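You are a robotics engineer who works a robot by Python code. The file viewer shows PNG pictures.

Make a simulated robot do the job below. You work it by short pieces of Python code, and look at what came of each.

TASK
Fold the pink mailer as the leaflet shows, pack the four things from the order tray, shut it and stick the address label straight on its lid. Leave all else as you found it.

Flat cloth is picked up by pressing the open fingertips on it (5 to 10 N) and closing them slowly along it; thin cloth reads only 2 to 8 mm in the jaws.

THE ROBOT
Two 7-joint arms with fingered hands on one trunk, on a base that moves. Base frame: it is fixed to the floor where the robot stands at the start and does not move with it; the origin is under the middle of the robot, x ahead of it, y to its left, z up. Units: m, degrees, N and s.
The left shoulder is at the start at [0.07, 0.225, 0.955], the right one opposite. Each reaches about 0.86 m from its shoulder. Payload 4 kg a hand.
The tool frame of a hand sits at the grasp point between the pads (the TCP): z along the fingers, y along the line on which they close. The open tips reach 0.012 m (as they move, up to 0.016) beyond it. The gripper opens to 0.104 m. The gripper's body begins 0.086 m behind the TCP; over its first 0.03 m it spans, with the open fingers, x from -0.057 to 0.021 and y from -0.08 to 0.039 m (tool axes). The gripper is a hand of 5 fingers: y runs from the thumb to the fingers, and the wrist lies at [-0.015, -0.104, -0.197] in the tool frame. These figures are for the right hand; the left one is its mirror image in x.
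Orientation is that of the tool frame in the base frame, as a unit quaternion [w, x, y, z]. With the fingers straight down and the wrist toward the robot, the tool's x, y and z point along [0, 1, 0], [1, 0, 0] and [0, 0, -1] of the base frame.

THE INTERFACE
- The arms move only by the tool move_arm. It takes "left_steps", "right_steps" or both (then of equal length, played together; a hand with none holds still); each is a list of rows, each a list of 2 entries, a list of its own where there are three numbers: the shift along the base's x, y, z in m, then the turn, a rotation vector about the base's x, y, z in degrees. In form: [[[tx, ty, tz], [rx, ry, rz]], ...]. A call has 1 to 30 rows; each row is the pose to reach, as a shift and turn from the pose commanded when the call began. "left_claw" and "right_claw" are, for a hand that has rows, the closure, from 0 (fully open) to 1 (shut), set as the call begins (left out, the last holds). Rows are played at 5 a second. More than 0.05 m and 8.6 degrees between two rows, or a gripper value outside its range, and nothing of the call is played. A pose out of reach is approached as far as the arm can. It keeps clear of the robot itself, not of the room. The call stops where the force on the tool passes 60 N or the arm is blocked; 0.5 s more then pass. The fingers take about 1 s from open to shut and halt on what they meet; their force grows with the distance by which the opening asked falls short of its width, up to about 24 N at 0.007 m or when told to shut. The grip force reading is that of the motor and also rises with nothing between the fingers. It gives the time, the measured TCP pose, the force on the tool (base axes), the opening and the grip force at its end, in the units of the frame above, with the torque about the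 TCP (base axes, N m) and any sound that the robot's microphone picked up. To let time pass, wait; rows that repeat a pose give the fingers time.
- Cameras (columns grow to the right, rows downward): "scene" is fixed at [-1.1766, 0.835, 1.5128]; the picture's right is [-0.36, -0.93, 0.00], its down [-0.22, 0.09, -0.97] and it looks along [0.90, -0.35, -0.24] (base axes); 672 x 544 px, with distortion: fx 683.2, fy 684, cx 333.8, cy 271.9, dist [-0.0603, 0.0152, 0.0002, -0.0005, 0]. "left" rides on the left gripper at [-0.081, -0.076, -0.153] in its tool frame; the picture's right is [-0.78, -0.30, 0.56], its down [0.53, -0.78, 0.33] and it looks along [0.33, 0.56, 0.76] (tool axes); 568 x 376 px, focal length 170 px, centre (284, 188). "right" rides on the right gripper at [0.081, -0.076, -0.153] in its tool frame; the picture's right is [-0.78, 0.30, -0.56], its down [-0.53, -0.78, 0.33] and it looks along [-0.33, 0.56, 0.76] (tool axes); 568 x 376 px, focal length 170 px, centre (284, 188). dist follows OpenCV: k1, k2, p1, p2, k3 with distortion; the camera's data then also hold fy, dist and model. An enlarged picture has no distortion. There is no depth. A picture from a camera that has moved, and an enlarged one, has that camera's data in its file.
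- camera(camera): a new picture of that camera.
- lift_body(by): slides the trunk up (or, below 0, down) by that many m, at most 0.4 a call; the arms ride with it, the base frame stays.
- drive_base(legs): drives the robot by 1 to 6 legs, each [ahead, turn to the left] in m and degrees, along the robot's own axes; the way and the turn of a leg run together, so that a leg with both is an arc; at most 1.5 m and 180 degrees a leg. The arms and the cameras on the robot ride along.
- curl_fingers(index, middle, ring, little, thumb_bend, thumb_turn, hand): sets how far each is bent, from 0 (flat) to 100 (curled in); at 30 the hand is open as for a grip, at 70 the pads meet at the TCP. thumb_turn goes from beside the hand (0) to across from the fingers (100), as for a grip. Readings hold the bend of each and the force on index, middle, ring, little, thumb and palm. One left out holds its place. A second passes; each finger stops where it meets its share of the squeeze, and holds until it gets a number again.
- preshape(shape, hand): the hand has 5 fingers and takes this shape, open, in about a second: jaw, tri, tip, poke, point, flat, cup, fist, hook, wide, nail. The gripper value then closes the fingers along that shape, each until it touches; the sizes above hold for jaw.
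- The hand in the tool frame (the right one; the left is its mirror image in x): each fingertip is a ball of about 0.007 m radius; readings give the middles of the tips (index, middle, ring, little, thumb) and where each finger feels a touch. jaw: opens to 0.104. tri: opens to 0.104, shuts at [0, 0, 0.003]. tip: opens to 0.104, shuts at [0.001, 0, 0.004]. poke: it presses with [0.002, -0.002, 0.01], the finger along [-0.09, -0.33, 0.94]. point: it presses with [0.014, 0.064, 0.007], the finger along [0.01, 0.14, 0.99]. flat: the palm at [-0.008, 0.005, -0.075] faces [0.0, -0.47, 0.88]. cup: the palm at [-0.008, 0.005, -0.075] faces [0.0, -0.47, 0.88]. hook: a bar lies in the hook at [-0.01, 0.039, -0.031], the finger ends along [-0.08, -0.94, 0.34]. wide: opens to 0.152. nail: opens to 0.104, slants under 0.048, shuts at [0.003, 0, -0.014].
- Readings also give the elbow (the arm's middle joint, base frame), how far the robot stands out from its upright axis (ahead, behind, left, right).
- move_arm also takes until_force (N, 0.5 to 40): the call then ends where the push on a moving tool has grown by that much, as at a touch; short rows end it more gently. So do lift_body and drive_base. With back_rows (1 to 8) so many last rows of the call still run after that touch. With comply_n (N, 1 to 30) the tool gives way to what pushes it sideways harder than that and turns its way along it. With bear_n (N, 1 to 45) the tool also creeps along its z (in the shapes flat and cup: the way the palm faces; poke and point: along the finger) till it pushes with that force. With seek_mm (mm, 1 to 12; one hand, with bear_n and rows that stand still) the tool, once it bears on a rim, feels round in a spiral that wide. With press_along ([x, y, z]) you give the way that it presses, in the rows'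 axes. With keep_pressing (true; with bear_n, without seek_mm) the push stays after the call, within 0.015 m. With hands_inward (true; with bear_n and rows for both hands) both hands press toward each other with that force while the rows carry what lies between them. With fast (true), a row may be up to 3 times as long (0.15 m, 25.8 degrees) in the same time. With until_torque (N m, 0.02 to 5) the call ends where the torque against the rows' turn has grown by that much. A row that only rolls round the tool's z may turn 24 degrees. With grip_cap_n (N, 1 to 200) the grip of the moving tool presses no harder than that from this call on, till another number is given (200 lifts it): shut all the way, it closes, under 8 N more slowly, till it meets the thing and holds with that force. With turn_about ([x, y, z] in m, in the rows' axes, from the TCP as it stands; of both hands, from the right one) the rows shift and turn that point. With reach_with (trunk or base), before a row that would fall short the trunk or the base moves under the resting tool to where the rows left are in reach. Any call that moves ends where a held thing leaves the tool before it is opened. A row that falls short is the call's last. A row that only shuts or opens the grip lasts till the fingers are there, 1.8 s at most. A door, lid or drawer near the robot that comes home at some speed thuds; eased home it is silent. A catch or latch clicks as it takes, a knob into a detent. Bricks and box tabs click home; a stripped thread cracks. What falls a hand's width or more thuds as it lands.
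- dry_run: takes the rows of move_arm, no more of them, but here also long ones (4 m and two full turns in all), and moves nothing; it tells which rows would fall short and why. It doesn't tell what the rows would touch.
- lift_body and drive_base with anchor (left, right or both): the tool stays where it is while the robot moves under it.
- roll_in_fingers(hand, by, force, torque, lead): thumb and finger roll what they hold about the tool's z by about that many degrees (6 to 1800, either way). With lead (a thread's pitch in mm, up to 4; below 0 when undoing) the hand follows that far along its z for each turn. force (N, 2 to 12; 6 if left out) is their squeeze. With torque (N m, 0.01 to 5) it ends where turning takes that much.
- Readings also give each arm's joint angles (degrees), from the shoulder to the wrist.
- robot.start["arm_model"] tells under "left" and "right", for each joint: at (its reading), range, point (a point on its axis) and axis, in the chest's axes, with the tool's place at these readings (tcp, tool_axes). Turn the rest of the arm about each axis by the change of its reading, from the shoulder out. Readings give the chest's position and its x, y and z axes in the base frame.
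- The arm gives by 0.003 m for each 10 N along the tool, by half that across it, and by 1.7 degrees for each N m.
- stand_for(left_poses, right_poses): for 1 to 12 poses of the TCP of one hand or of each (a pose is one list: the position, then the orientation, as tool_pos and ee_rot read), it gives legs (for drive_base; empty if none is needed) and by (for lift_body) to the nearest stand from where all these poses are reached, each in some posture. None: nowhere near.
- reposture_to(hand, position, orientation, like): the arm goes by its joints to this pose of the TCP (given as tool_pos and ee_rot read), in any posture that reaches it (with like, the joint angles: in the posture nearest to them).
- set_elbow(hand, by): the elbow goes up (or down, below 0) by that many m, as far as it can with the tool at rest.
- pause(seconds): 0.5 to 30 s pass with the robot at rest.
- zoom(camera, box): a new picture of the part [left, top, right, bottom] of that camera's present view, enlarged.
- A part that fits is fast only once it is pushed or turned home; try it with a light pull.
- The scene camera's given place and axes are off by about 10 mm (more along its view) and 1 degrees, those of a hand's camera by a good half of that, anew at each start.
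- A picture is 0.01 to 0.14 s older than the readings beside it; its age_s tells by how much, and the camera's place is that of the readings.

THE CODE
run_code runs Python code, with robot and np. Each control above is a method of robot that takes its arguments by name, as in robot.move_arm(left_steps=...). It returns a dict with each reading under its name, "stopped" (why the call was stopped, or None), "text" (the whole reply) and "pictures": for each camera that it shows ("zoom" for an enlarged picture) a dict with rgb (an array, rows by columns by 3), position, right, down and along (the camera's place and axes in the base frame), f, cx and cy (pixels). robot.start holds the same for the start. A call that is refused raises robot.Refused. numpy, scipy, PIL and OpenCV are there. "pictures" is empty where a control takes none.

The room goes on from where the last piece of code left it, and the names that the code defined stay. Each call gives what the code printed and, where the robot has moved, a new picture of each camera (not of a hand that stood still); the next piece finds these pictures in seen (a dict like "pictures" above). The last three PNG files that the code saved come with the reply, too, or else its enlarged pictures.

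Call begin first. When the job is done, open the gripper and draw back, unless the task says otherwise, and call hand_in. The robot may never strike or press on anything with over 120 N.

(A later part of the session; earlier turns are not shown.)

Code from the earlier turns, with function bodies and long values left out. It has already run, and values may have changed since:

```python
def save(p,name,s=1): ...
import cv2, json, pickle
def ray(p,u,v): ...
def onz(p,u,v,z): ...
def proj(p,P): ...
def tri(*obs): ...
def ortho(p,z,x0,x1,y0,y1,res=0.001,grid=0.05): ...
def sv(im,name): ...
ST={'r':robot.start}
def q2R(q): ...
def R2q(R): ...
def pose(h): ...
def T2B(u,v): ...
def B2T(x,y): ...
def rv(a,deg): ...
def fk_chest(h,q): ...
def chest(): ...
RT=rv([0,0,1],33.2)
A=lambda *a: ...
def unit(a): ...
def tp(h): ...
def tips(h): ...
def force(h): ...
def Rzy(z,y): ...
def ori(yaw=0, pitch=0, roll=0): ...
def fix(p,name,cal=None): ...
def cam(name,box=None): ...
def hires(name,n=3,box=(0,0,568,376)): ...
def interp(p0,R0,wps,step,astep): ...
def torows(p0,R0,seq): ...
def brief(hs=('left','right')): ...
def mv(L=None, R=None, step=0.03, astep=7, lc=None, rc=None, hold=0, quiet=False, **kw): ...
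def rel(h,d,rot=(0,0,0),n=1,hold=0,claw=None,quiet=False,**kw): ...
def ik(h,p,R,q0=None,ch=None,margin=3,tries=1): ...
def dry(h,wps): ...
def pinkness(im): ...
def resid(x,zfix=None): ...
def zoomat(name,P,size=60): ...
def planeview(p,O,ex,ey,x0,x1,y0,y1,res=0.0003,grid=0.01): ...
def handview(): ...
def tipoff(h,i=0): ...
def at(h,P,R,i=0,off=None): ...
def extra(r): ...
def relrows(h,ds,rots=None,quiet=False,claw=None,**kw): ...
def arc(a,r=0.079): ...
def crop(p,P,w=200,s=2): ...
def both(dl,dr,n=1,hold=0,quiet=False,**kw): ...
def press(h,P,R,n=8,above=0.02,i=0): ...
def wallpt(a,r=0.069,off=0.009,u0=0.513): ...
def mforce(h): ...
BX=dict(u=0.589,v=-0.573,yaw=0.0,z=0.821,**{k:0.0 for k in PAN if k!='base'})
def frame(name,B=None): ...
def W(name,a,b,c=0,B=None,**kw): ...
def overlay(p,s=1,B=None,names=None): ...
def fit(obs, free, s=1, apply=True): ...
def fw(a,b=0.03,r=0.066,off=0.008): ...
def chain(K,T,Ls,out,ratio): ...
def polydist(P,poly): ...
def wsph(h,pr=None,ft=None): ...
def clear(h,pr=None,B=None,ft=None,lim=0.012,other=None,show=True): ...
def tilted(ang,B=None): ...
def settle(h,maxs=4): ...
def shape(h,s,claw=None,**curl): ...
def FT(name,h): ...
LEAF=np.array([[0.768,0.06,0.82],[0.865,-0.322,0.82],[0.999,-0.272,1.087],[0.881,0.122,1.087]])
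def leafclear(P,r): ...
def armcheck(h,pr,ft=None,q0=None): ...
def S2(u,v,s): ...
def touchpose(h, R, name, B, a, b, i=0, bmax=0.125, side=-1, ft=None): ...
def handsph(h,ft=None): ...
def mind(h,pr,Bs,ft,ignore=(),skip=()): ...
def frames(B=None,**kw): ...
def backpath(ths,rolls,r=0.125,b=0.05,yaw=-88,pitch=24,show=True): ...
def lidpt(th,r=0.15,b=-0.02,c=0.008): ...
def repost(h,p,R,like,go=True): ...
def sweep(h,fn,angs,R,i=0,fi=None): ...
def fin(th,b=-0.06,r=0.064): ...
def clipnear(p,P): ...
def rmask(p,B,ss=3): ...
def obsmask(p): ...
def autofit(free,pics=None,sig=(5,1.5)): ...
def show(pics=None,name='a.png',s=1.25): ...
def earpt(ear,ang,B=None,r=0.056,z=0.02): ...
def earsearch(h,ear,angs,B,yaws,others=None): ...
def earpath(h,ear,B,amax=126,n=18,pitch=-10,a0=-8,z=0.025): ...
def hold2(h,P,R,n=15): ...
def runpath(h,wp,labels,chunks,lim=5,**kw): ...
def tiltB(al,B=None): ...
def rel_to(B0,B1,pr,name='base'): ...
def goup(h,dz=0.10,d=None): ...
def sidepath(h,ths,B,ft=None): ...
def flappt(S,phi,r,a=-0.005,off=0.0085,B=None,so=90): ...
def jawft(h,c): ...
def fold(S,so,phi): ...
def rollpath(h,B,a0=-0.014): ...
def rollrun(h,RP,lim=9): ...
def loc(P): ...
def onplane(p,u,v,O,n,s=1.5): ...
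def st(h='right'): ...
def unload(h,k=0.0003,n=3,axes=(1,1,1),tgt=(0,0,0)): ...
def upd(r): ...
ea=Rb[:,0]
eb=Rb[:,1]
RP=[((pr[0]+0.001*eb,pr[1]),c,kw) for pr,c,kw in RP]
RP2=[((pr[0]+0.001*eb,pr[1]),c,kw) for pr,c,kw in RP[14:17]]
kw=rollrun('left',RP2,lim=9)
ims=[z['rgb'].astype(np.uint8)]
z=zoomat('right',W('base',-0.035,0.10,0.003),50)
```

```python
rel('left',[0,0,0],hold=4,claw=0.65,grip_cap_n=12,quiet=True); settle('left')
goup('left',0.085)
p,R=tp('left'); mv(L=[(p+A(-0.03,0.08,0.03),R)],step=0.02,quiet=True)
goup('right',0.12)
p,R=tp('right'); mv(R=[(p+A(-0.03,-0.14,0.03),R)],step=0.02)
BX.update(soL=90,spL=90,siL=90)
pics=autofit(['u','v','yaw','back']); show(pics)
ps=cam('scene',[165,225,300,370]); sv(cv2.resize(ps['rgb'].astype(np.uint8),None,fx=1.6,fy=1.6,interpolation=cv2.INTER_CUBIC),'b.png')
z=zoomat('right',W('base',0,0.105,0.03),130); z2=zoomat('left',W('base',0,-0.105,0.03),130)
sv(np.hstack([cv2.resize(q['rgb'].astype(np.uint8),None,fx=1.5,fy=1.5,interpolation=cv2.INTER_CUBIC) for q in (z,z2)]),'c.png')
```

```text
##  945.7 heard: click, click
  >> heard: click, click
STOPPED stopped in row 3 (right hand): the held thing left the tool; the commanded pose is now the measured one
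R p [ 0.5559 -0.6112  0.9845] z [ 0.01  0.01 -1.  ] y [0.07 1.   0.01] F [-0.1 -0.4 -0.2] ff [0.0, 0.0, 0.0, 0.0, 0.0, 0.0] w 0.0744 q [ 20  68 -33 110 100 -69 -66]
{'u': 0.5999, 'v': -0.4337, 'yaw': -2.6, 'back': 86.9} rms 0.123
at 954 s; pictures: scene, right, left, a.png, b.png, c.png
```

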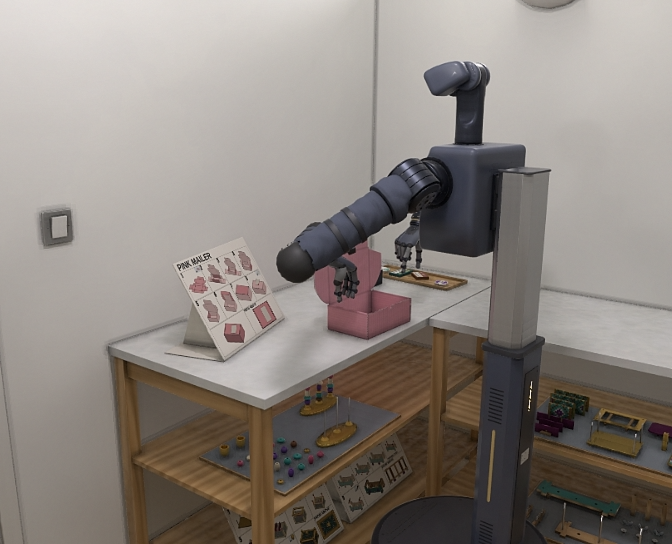

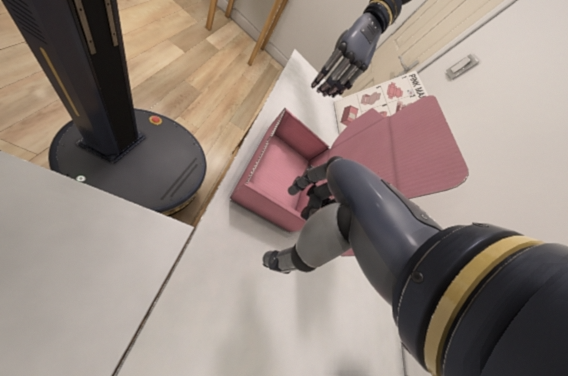

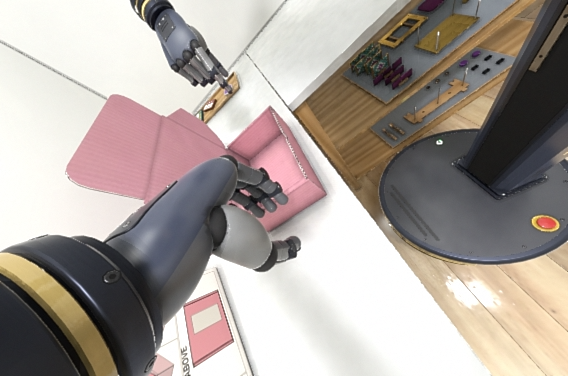

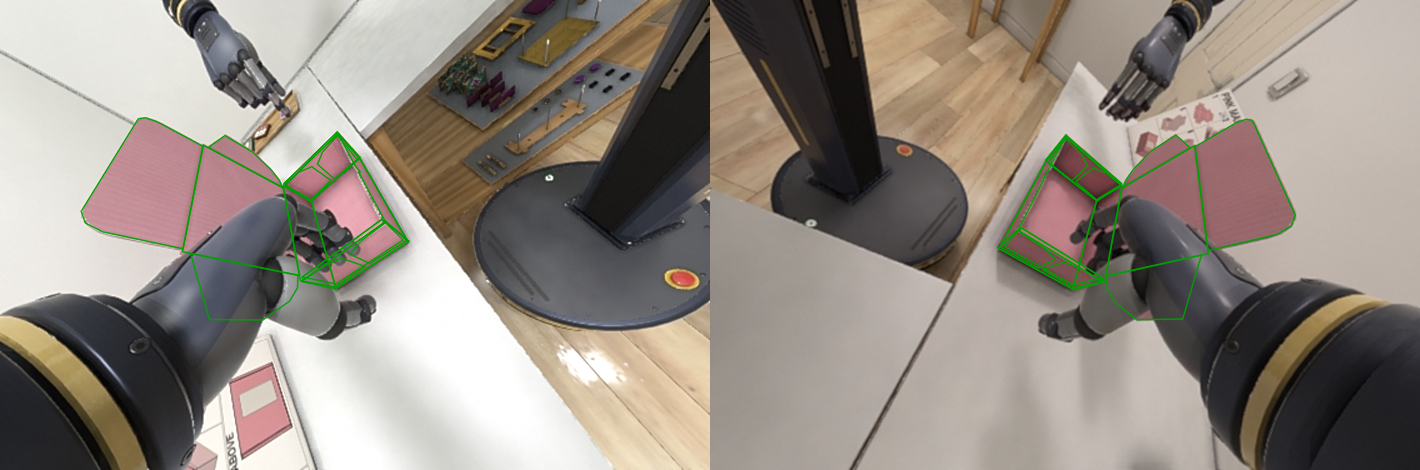

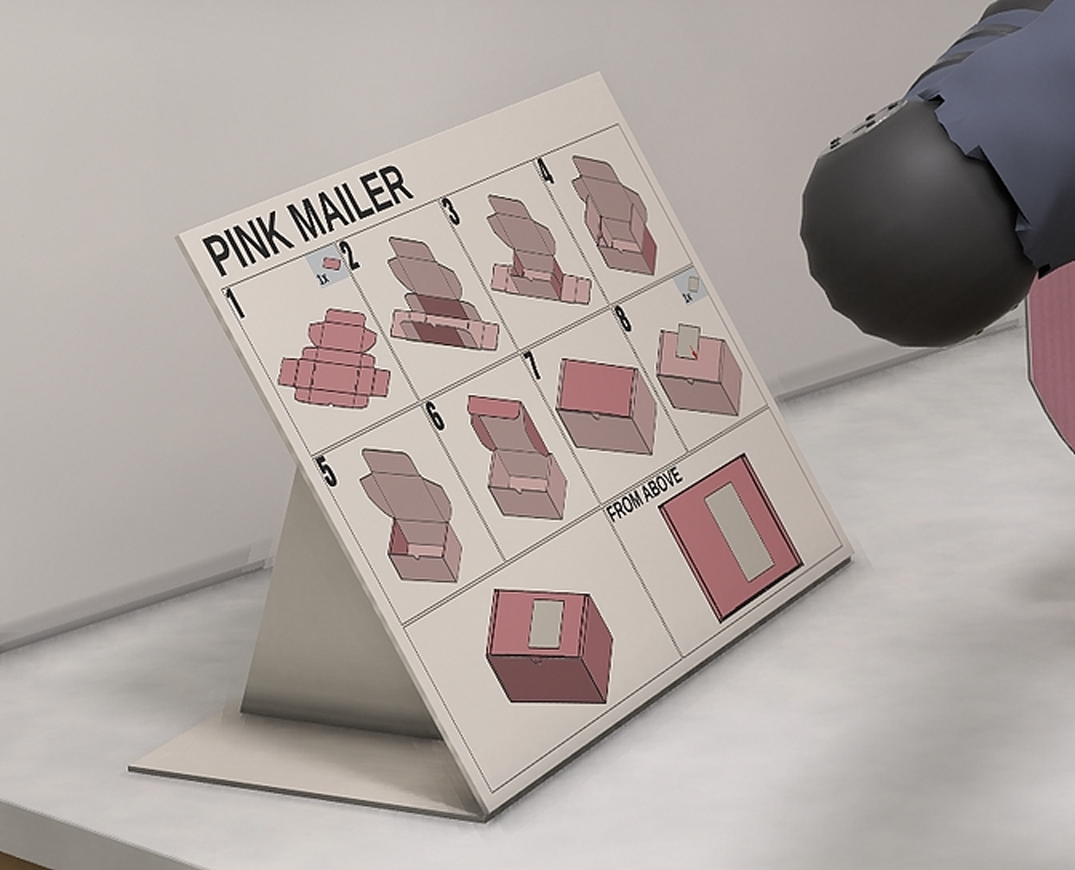

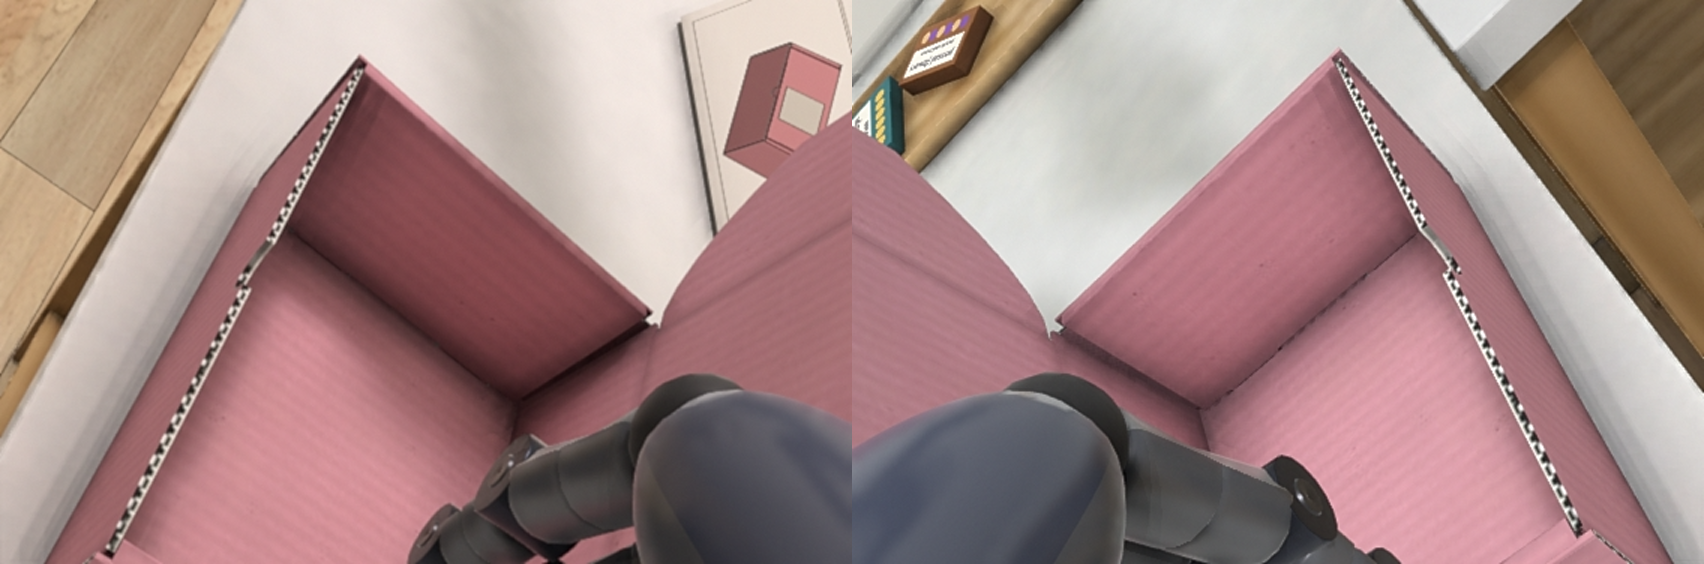

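```python
zs=[zoomat('right',W('base',0,0.111,0.002),70),zoomat('left',W('base',0,-0.111,0.002),70)]
def gam(im,g=0.7): return (255*(im/255.)**g).astype(np.uint8)
sv(np.hstack([gam(cv2.resize(q['rgb'].astype(np.uint8),None,fx=1.5,fy=1.5,interpolation=cv2.INTER_CUBIC)) for q in zs]),'a.png')
mv(L=[(A(0.58,-0.10,1.02),ori(-10,45,0))],step=0.025)
pl=hires('left',3)
e1=unit(LEAF[1]-LEAF[0]); n_=unit(np.cross(e1,LEAF[3]-LEAF[0])); e2=np.cross(n_,e1)
im=planeview(pl,LEAF[3],e1,-e2,-0.01,0.42,-0.01,0.32,res=0.0003,grid=10); sv(im,'b.png')
```

```text
L p [ 0.579  -0.099   1.0198] z [ 0.69 -0.12 -0.71] y [ 0.7  -0.12  0.7 ] F [ 0.1 -0.4 -1.3] ff [0.0, 0.1, 0.0, 0.0, 0.0, 0.0] w 0.0351 q [-44  19   3 139 -15 -13  31]
at 958 s; pictures: scene, left, a.png, b.png
```

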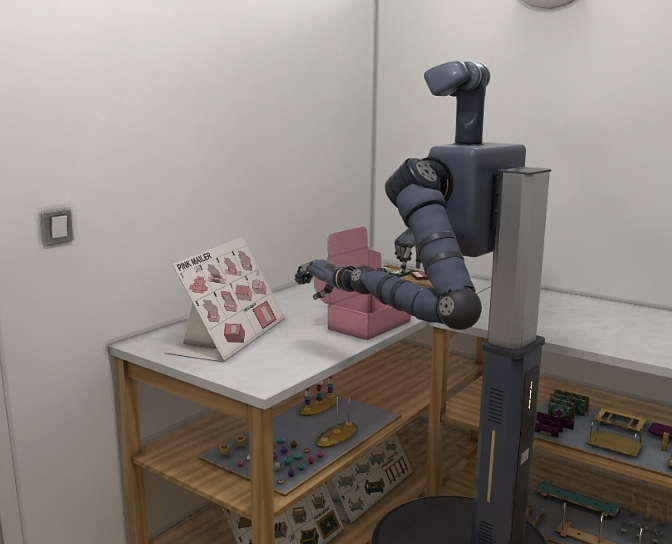

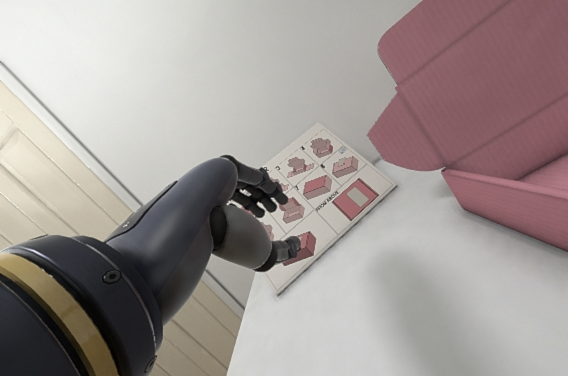

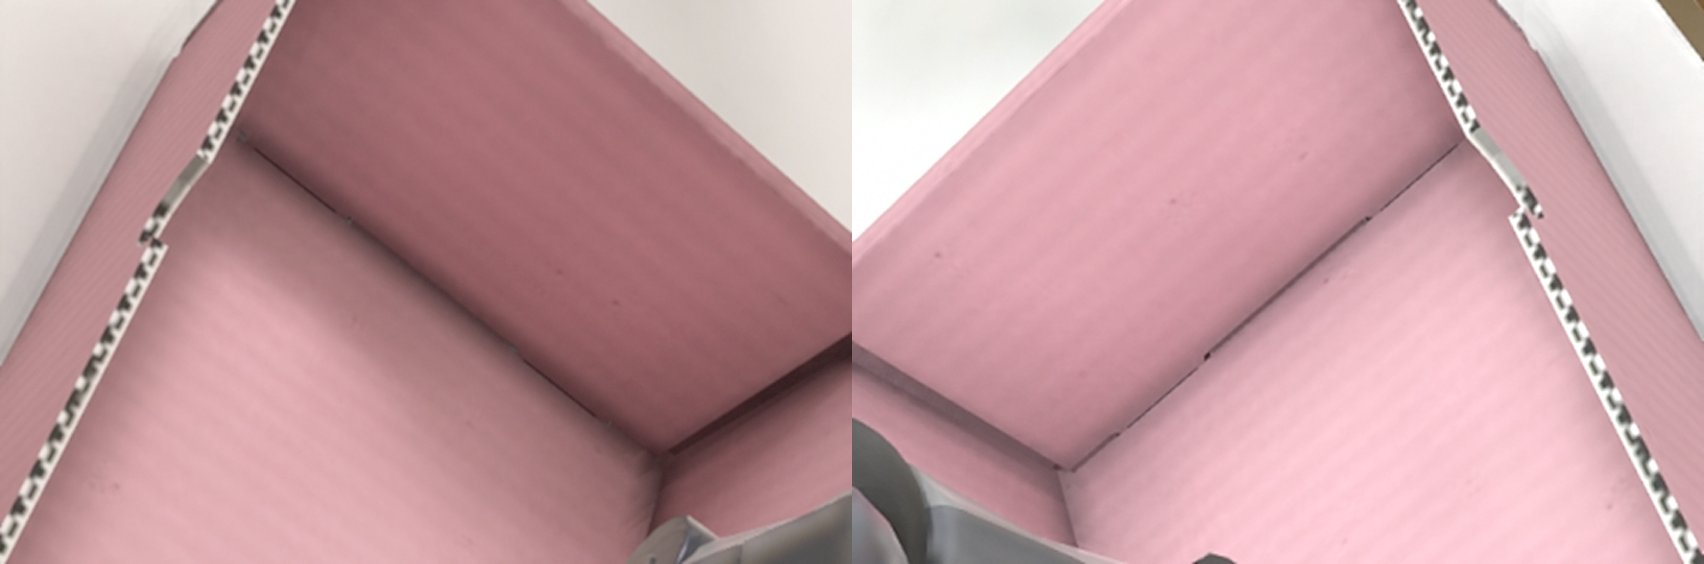

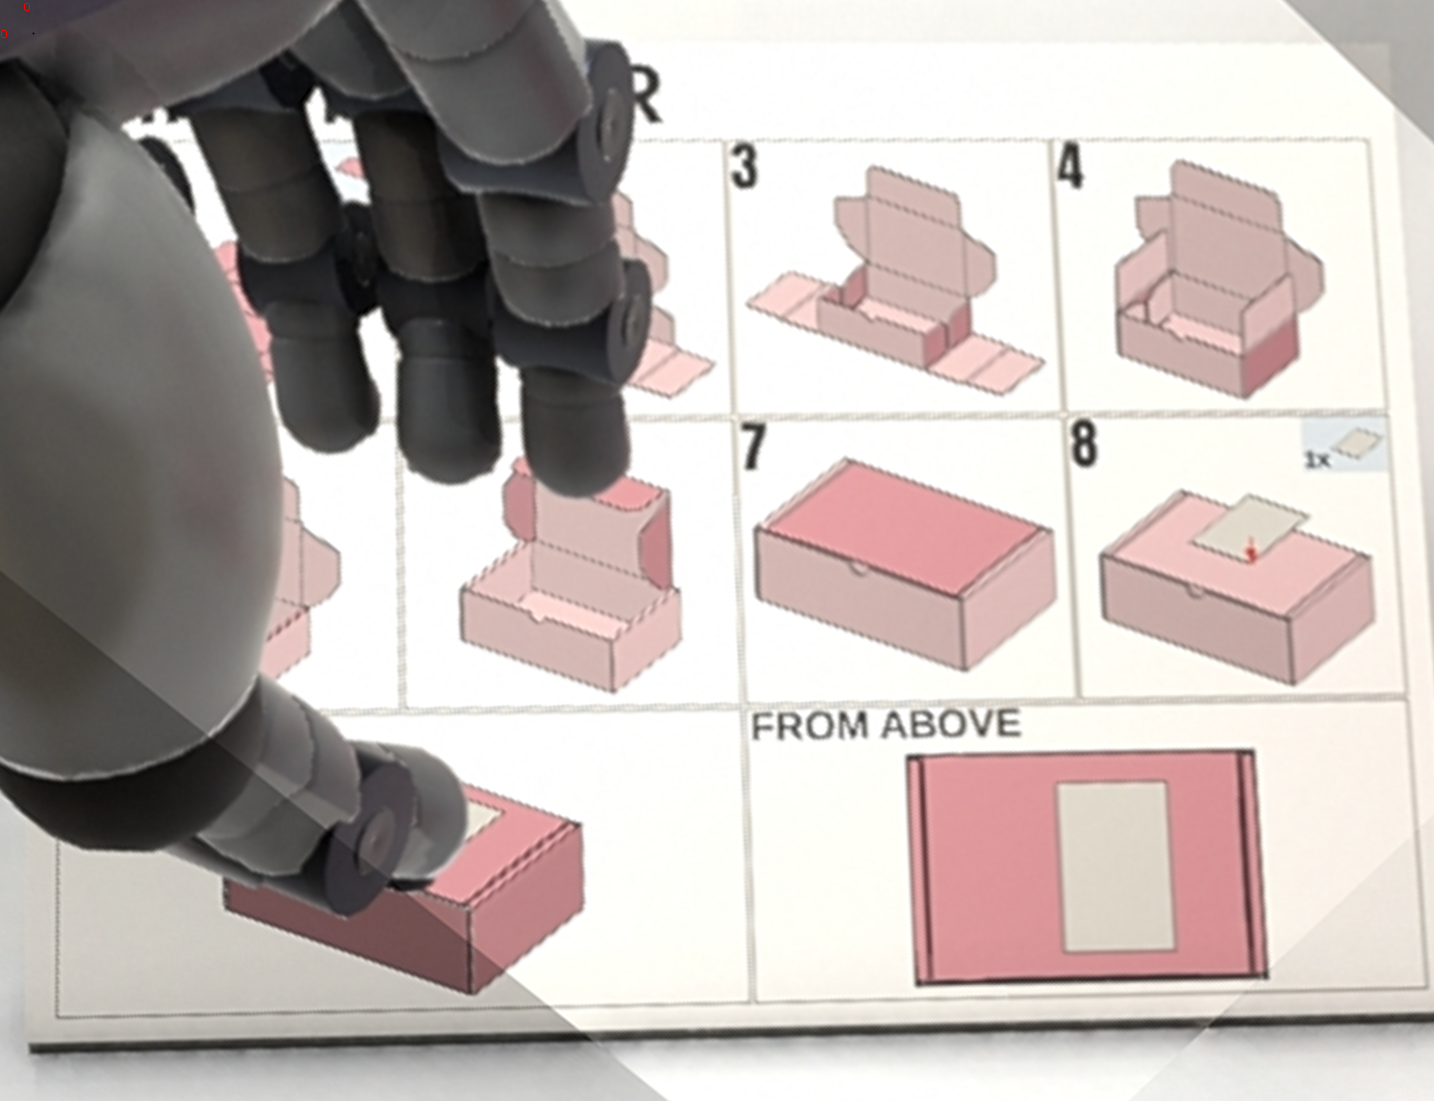

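```python
LAB_TGT=(0.0,-0.020)
mv(L=[(A(0.55,-0.08,1.0),ori(-60,10,0))],step=0.025,quiet=True)
def camdir(h,R):
    return R@A(-0.33 if h=='right' else 0.33,0.56,0.76)
for P,R in ((A(0.62,-0.85,1.0),ori(-20,10,0)),(A(0.62,-0.88,0.98),ori(-40,0,0)),(A(0.66,-0.92,0.98),ori(-45,10,0))):
    armcheck('right',(P,R)); print(camdir('right',R))
dry('right',[(A(0.60,-0.75,1.0),ori(30,5,0)),(A(0.62,-0.85,1.0),ori(-20,10,0))])
```

```text
r ik 0.0000 [-43 131 -21 110 155  30 -14] elbow [ 0.37 -0.8   1.47] wrist [ 0.49 -0.82  1.18] leaf 0.580 0.657 forearm z 0.306
[ 0.5294 -0.5439 -0.6512]
r ik 0.0000 [  7  83 -28 102  42 -53  69] elbow [ 0.24 -0.87  1.28] wrist [ 0.53 -0.82  1.18] leaf 0.565 0.637 forearm z 0.307
[ 0.2169 -0.6128 -0.76  ]
r ik 0.0000 [  8  72 -21  95  27 -55  71] elbow [ 0.25 -0.85  1.22] wrist [ 0.55 -0.83  1.16] leaf 0.561 0.625 forearm z 0.286
[ 0.2499 -0.7166 -0.6512]
every row is in reach
right fingertips at the last pose, as now bent (base frame): [[1.026, -0.362, 1.003], [0.974, -0.383, 1.045], [0.974, -0.4, 1.053], [0.973, -0.411, 1.059], [0.942, -0.381, 0.989]]
at 961 s; pictures: scene, left
```

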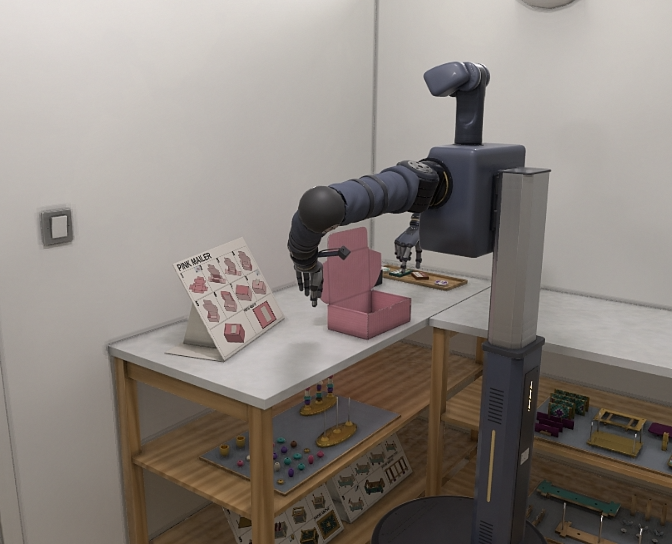

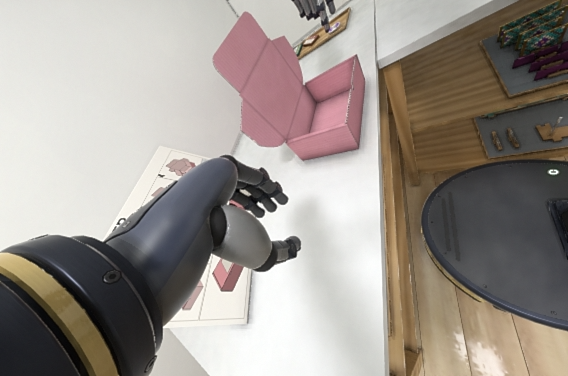

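```python
mv(R=[(A(0.58,-0.72,1.0),ori(40,5,0)),(A(0.60,-0.85,1.0),ori(-15,5,0)),(A(0.62,-0.92,0.98),ori(-60,5,0))],step=0.025)
T1=hires('right',3); sv(T1['rgb'],'a.png')
sv(ortho(T1,0.845,0.52,1.12,-1.28,-0.72,res=0.0005),'b.png')
```

```text
R p [ 0.6191 -0.9191  0.9782] z [ 0.05 -0.07 -1.  ] y [ 0.5  -0.86  0.09] F [-0.2  0.7  0.1] ff [0.0, 0.0, 0.0, 0.1, 0.0, 0.0] w 0.0744 q [  2  44  13  98  12 -80  51]
at 966 s; pictures: scene, right, a.png, b.png
```

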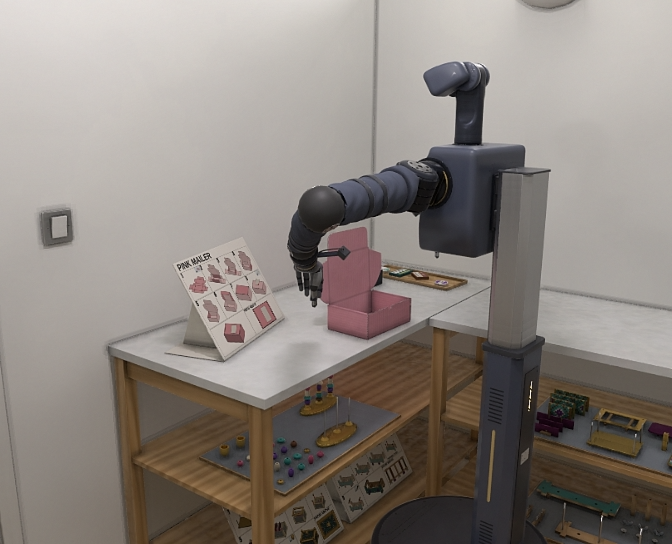

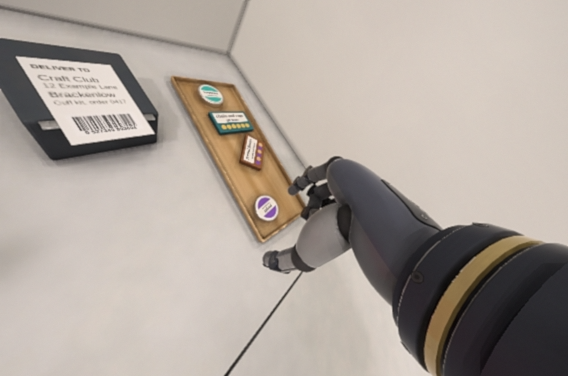

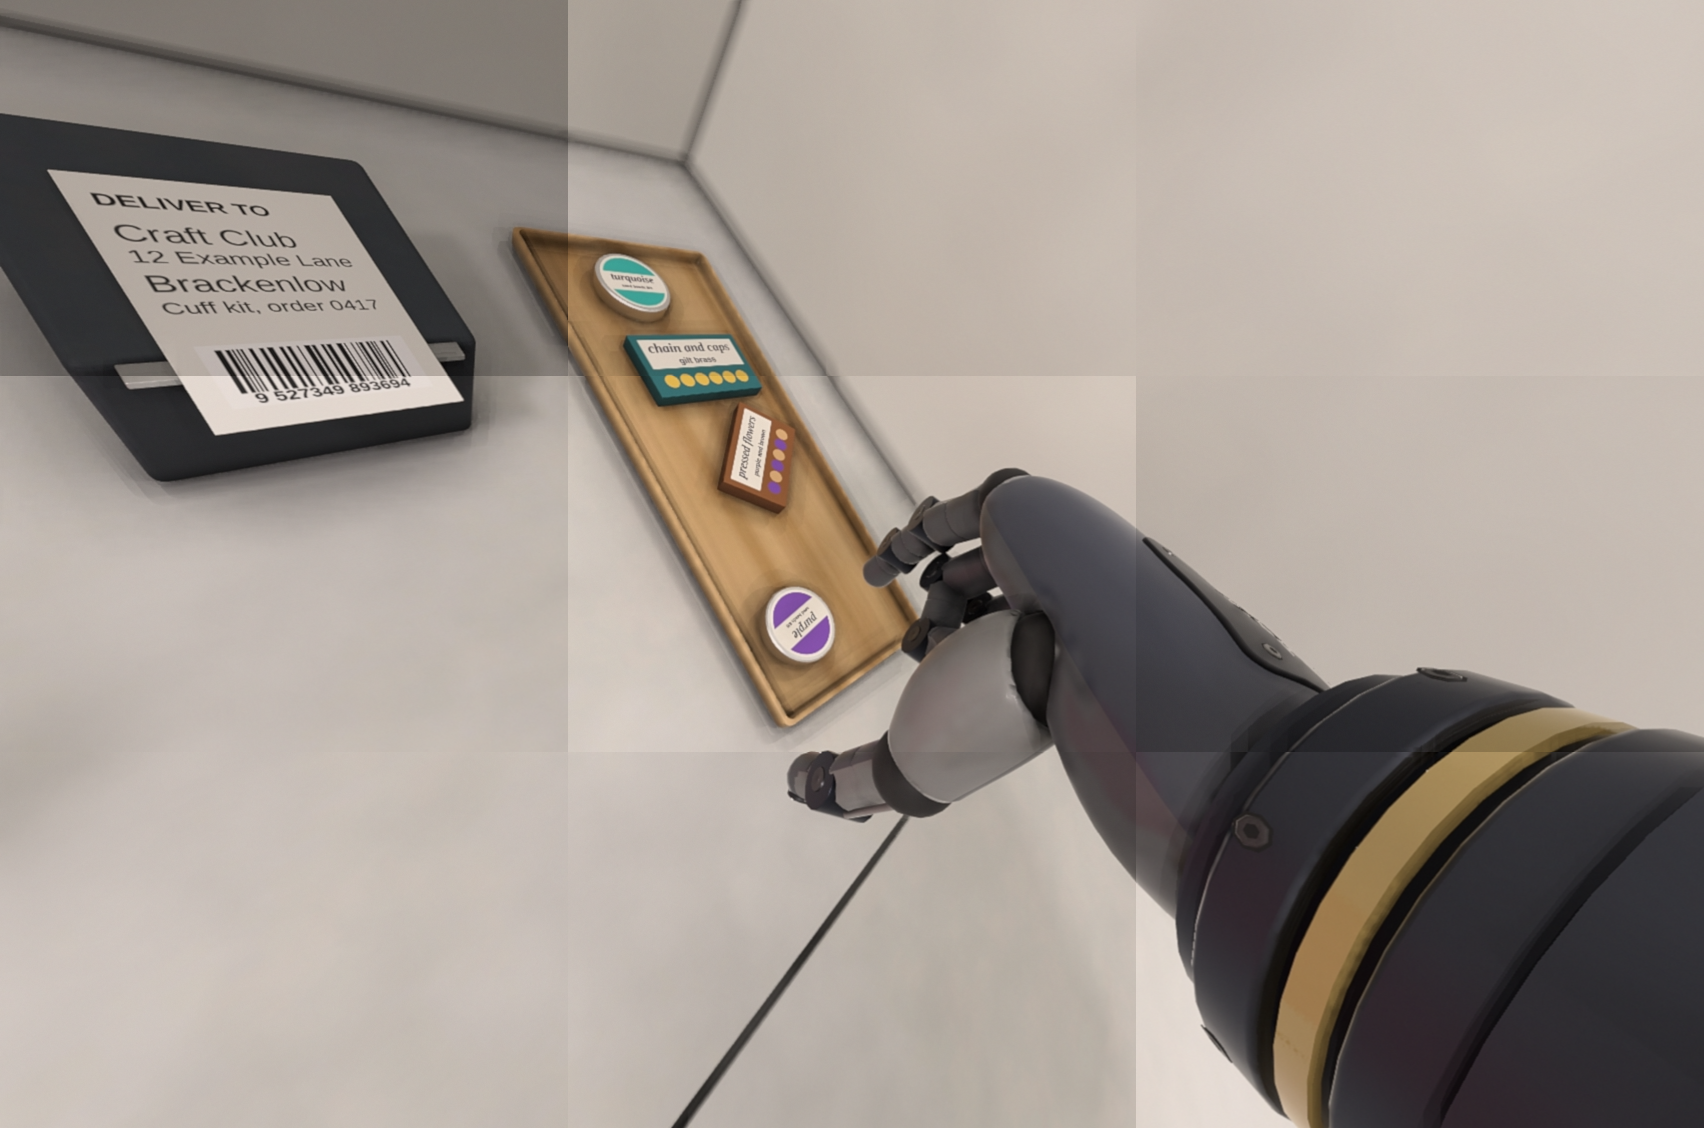

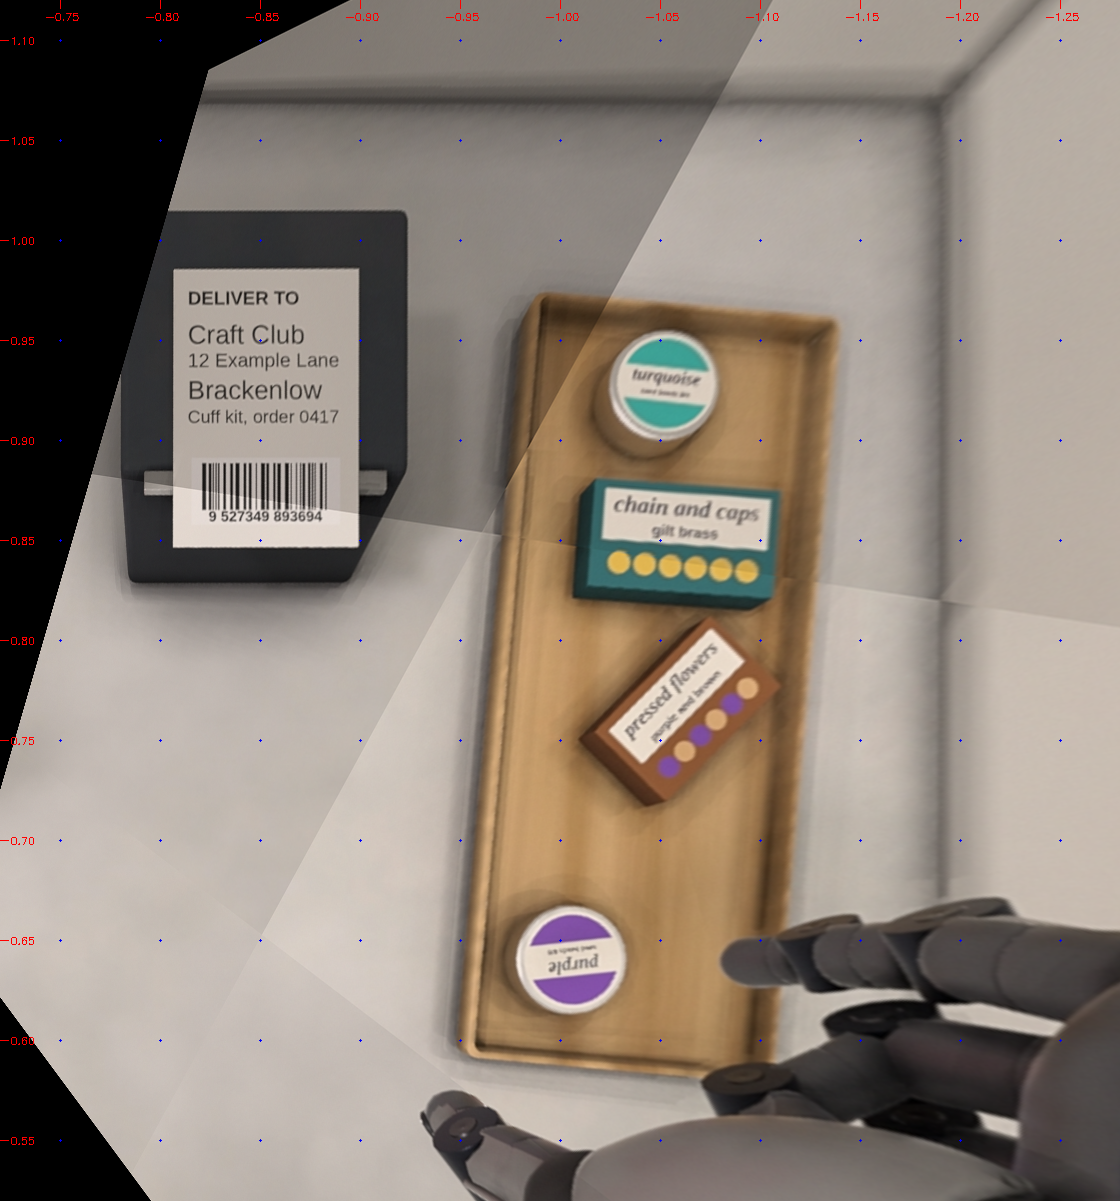

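```python
print(T1['position'])
mv(R=[(A(0.68,-0.98,0.99),ori(-10,15,0))],step=0.025)
T2=hires('right',3); sv(T2['rgb'],'a.png'); print(T2['position'])
sv(ortho(T2,0.845,0.52,1.12,-1.28,-0.72,res=0.0005),'b.png')
```

```text
[ 0.6451 -0.7963  1.1307]
R p [ 0.6793 -0.98    0.9934] z [ 0.25 -0.05 -0.97] y [ 0.95 -0.17  0.26] F [0.2 0.3 0.2] ff [0.0, 0.0, 0.0, 0.0, 0.1, 0.0] w 0.0744 q [  6  59   8  70  74 -42 -23]
[ 0.5775 -0.8759  1.1257]
at 968 s; pictures: scene, right, a.png, b.png
```

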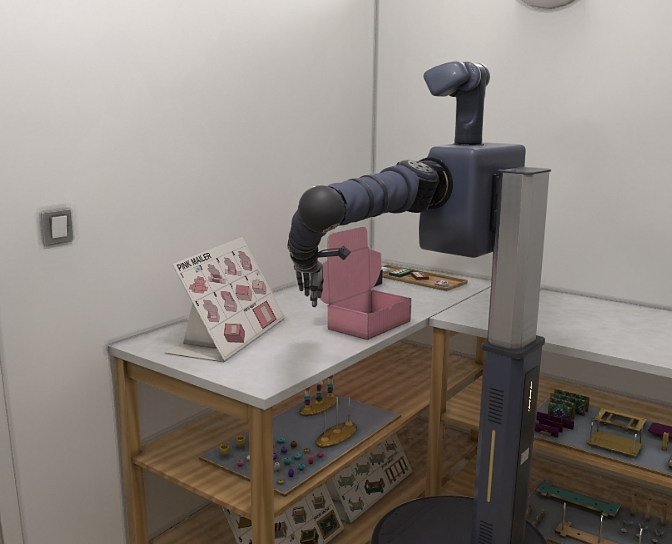

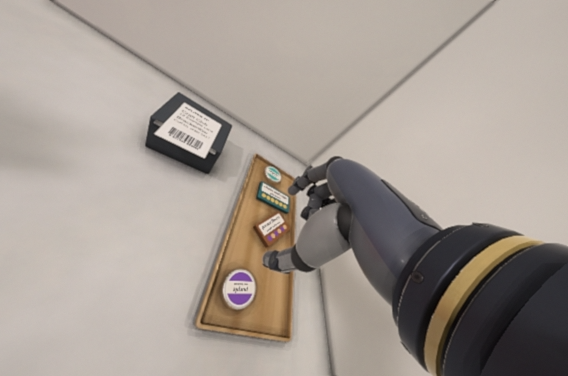

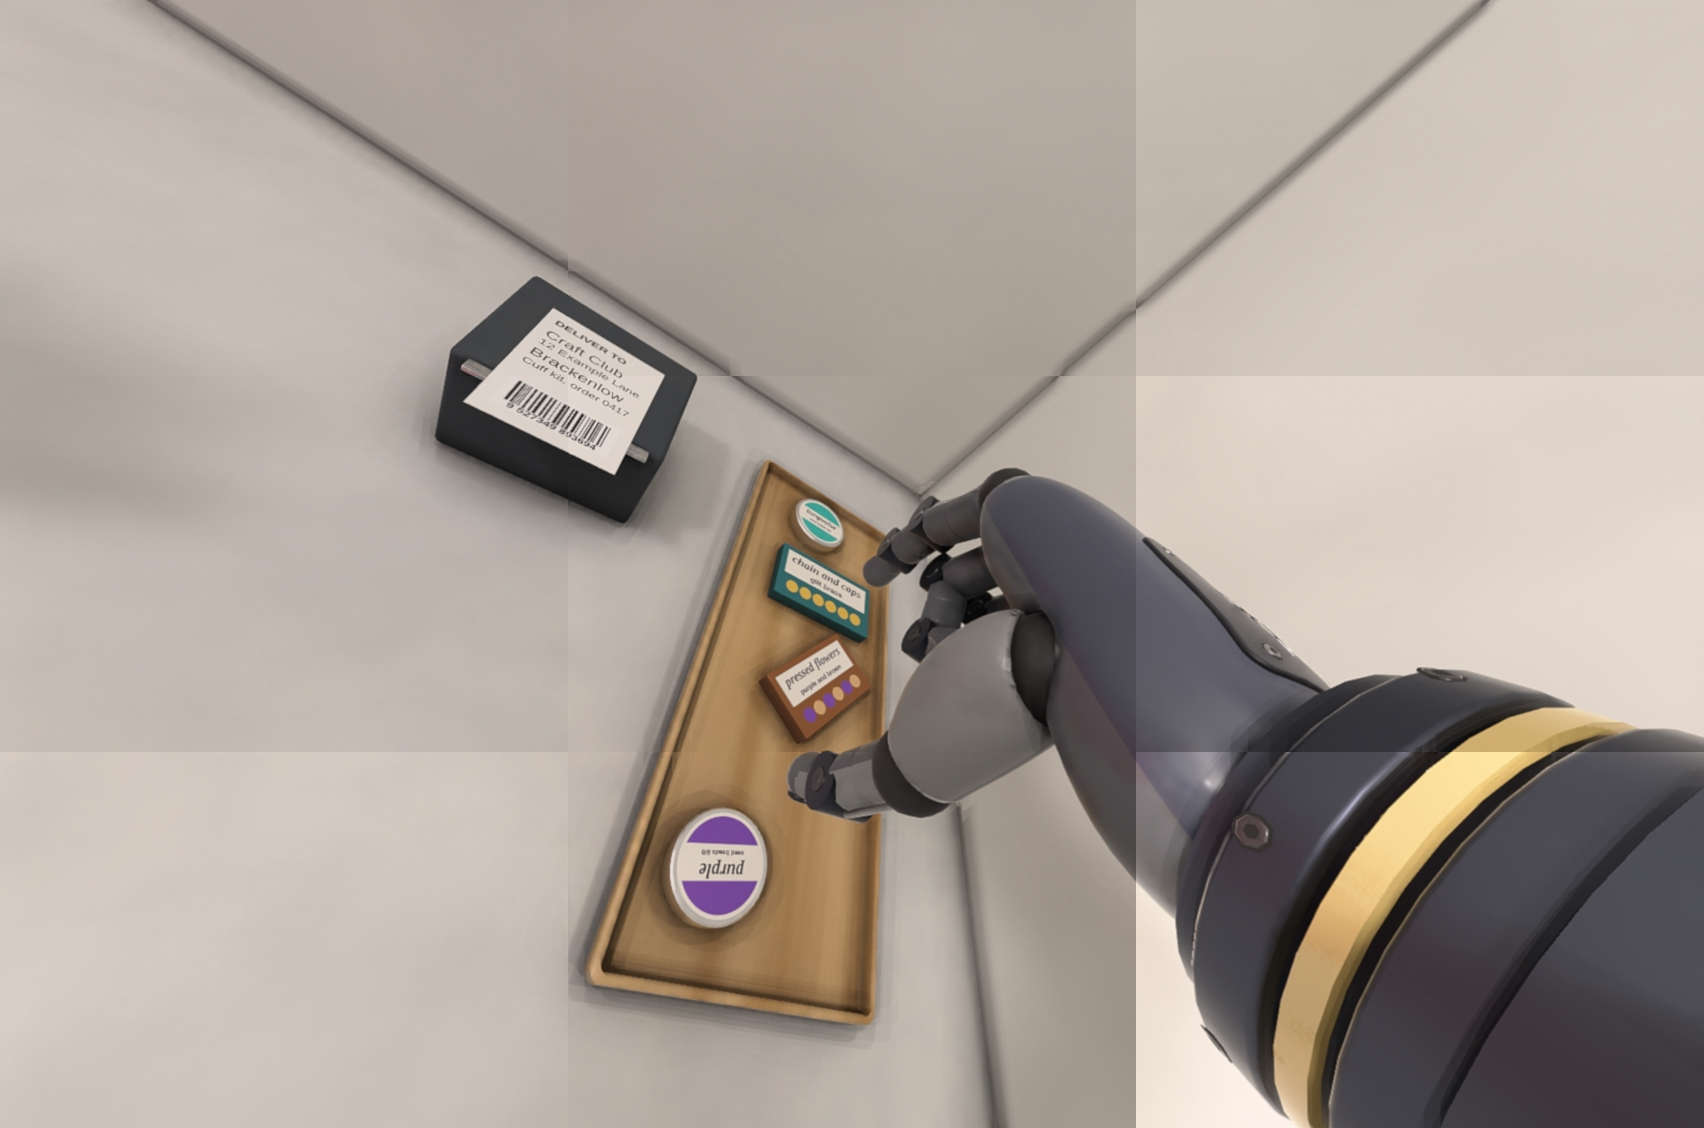

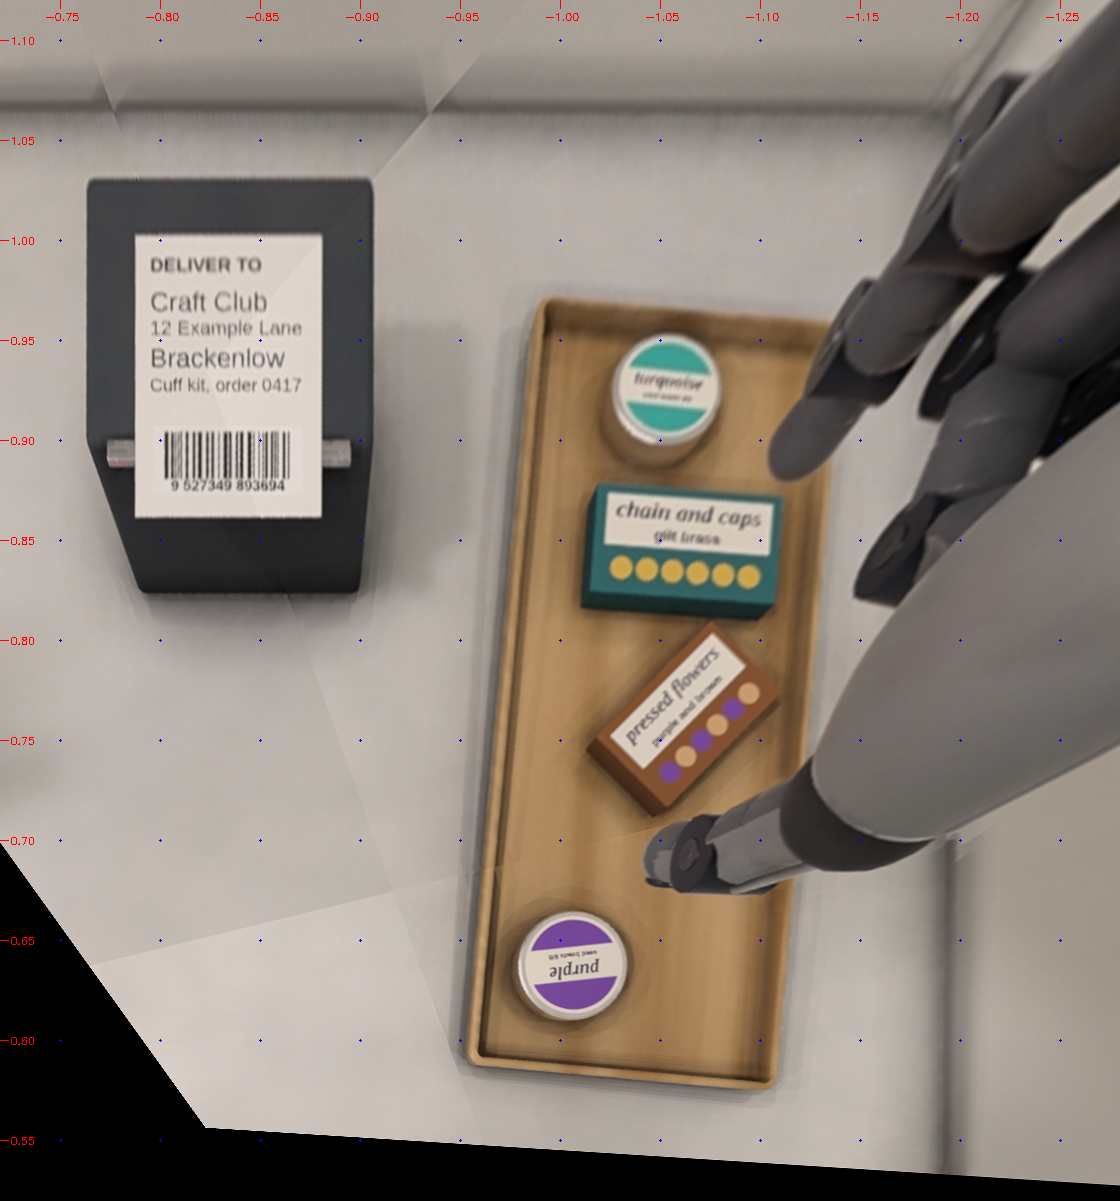

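```python
ps=zoomat('scene',A(0.78,-1.05,0.835),112); sv(cv2.resize(ps['rgb'].astype(np.uint8),None,fx=2,fy=2,interpolation=cv2.INTER_CUBIC),'a.png')
ims=[np.hstack([ortho(p,z,0.56,0.99,-1.16,-0.93,res=0.0007) for p in (T1,T2,ps)]) for z in (0.838,)]
sv(np.vstack(ims),'b.png')
for P,yw in ((A(0.93,-1.06,0.835),-45),(A(0.855,-1.065,0.835),-5),(A(0.765,-1.065,0.835),-45),(A(0.64,-1.01,0.835),-45)):
    r=robot.stand_for(right_poses=[(RT@P).tolist()+R2q(RT@ori(yw,0,0))]); print(P,r['text'])
```

```text
[ 0.93  -1.06   0.835] legs: None
by: None
[ 0.855 -1.065  0.835] legs: None
by: None
[ 0.765 -1.065  0.835] legs: None
by: None
[ 0.64  -1.01   0.835] legs: []
by: -0.3
at 968 s; pictures: scene, a.png, b.png
```

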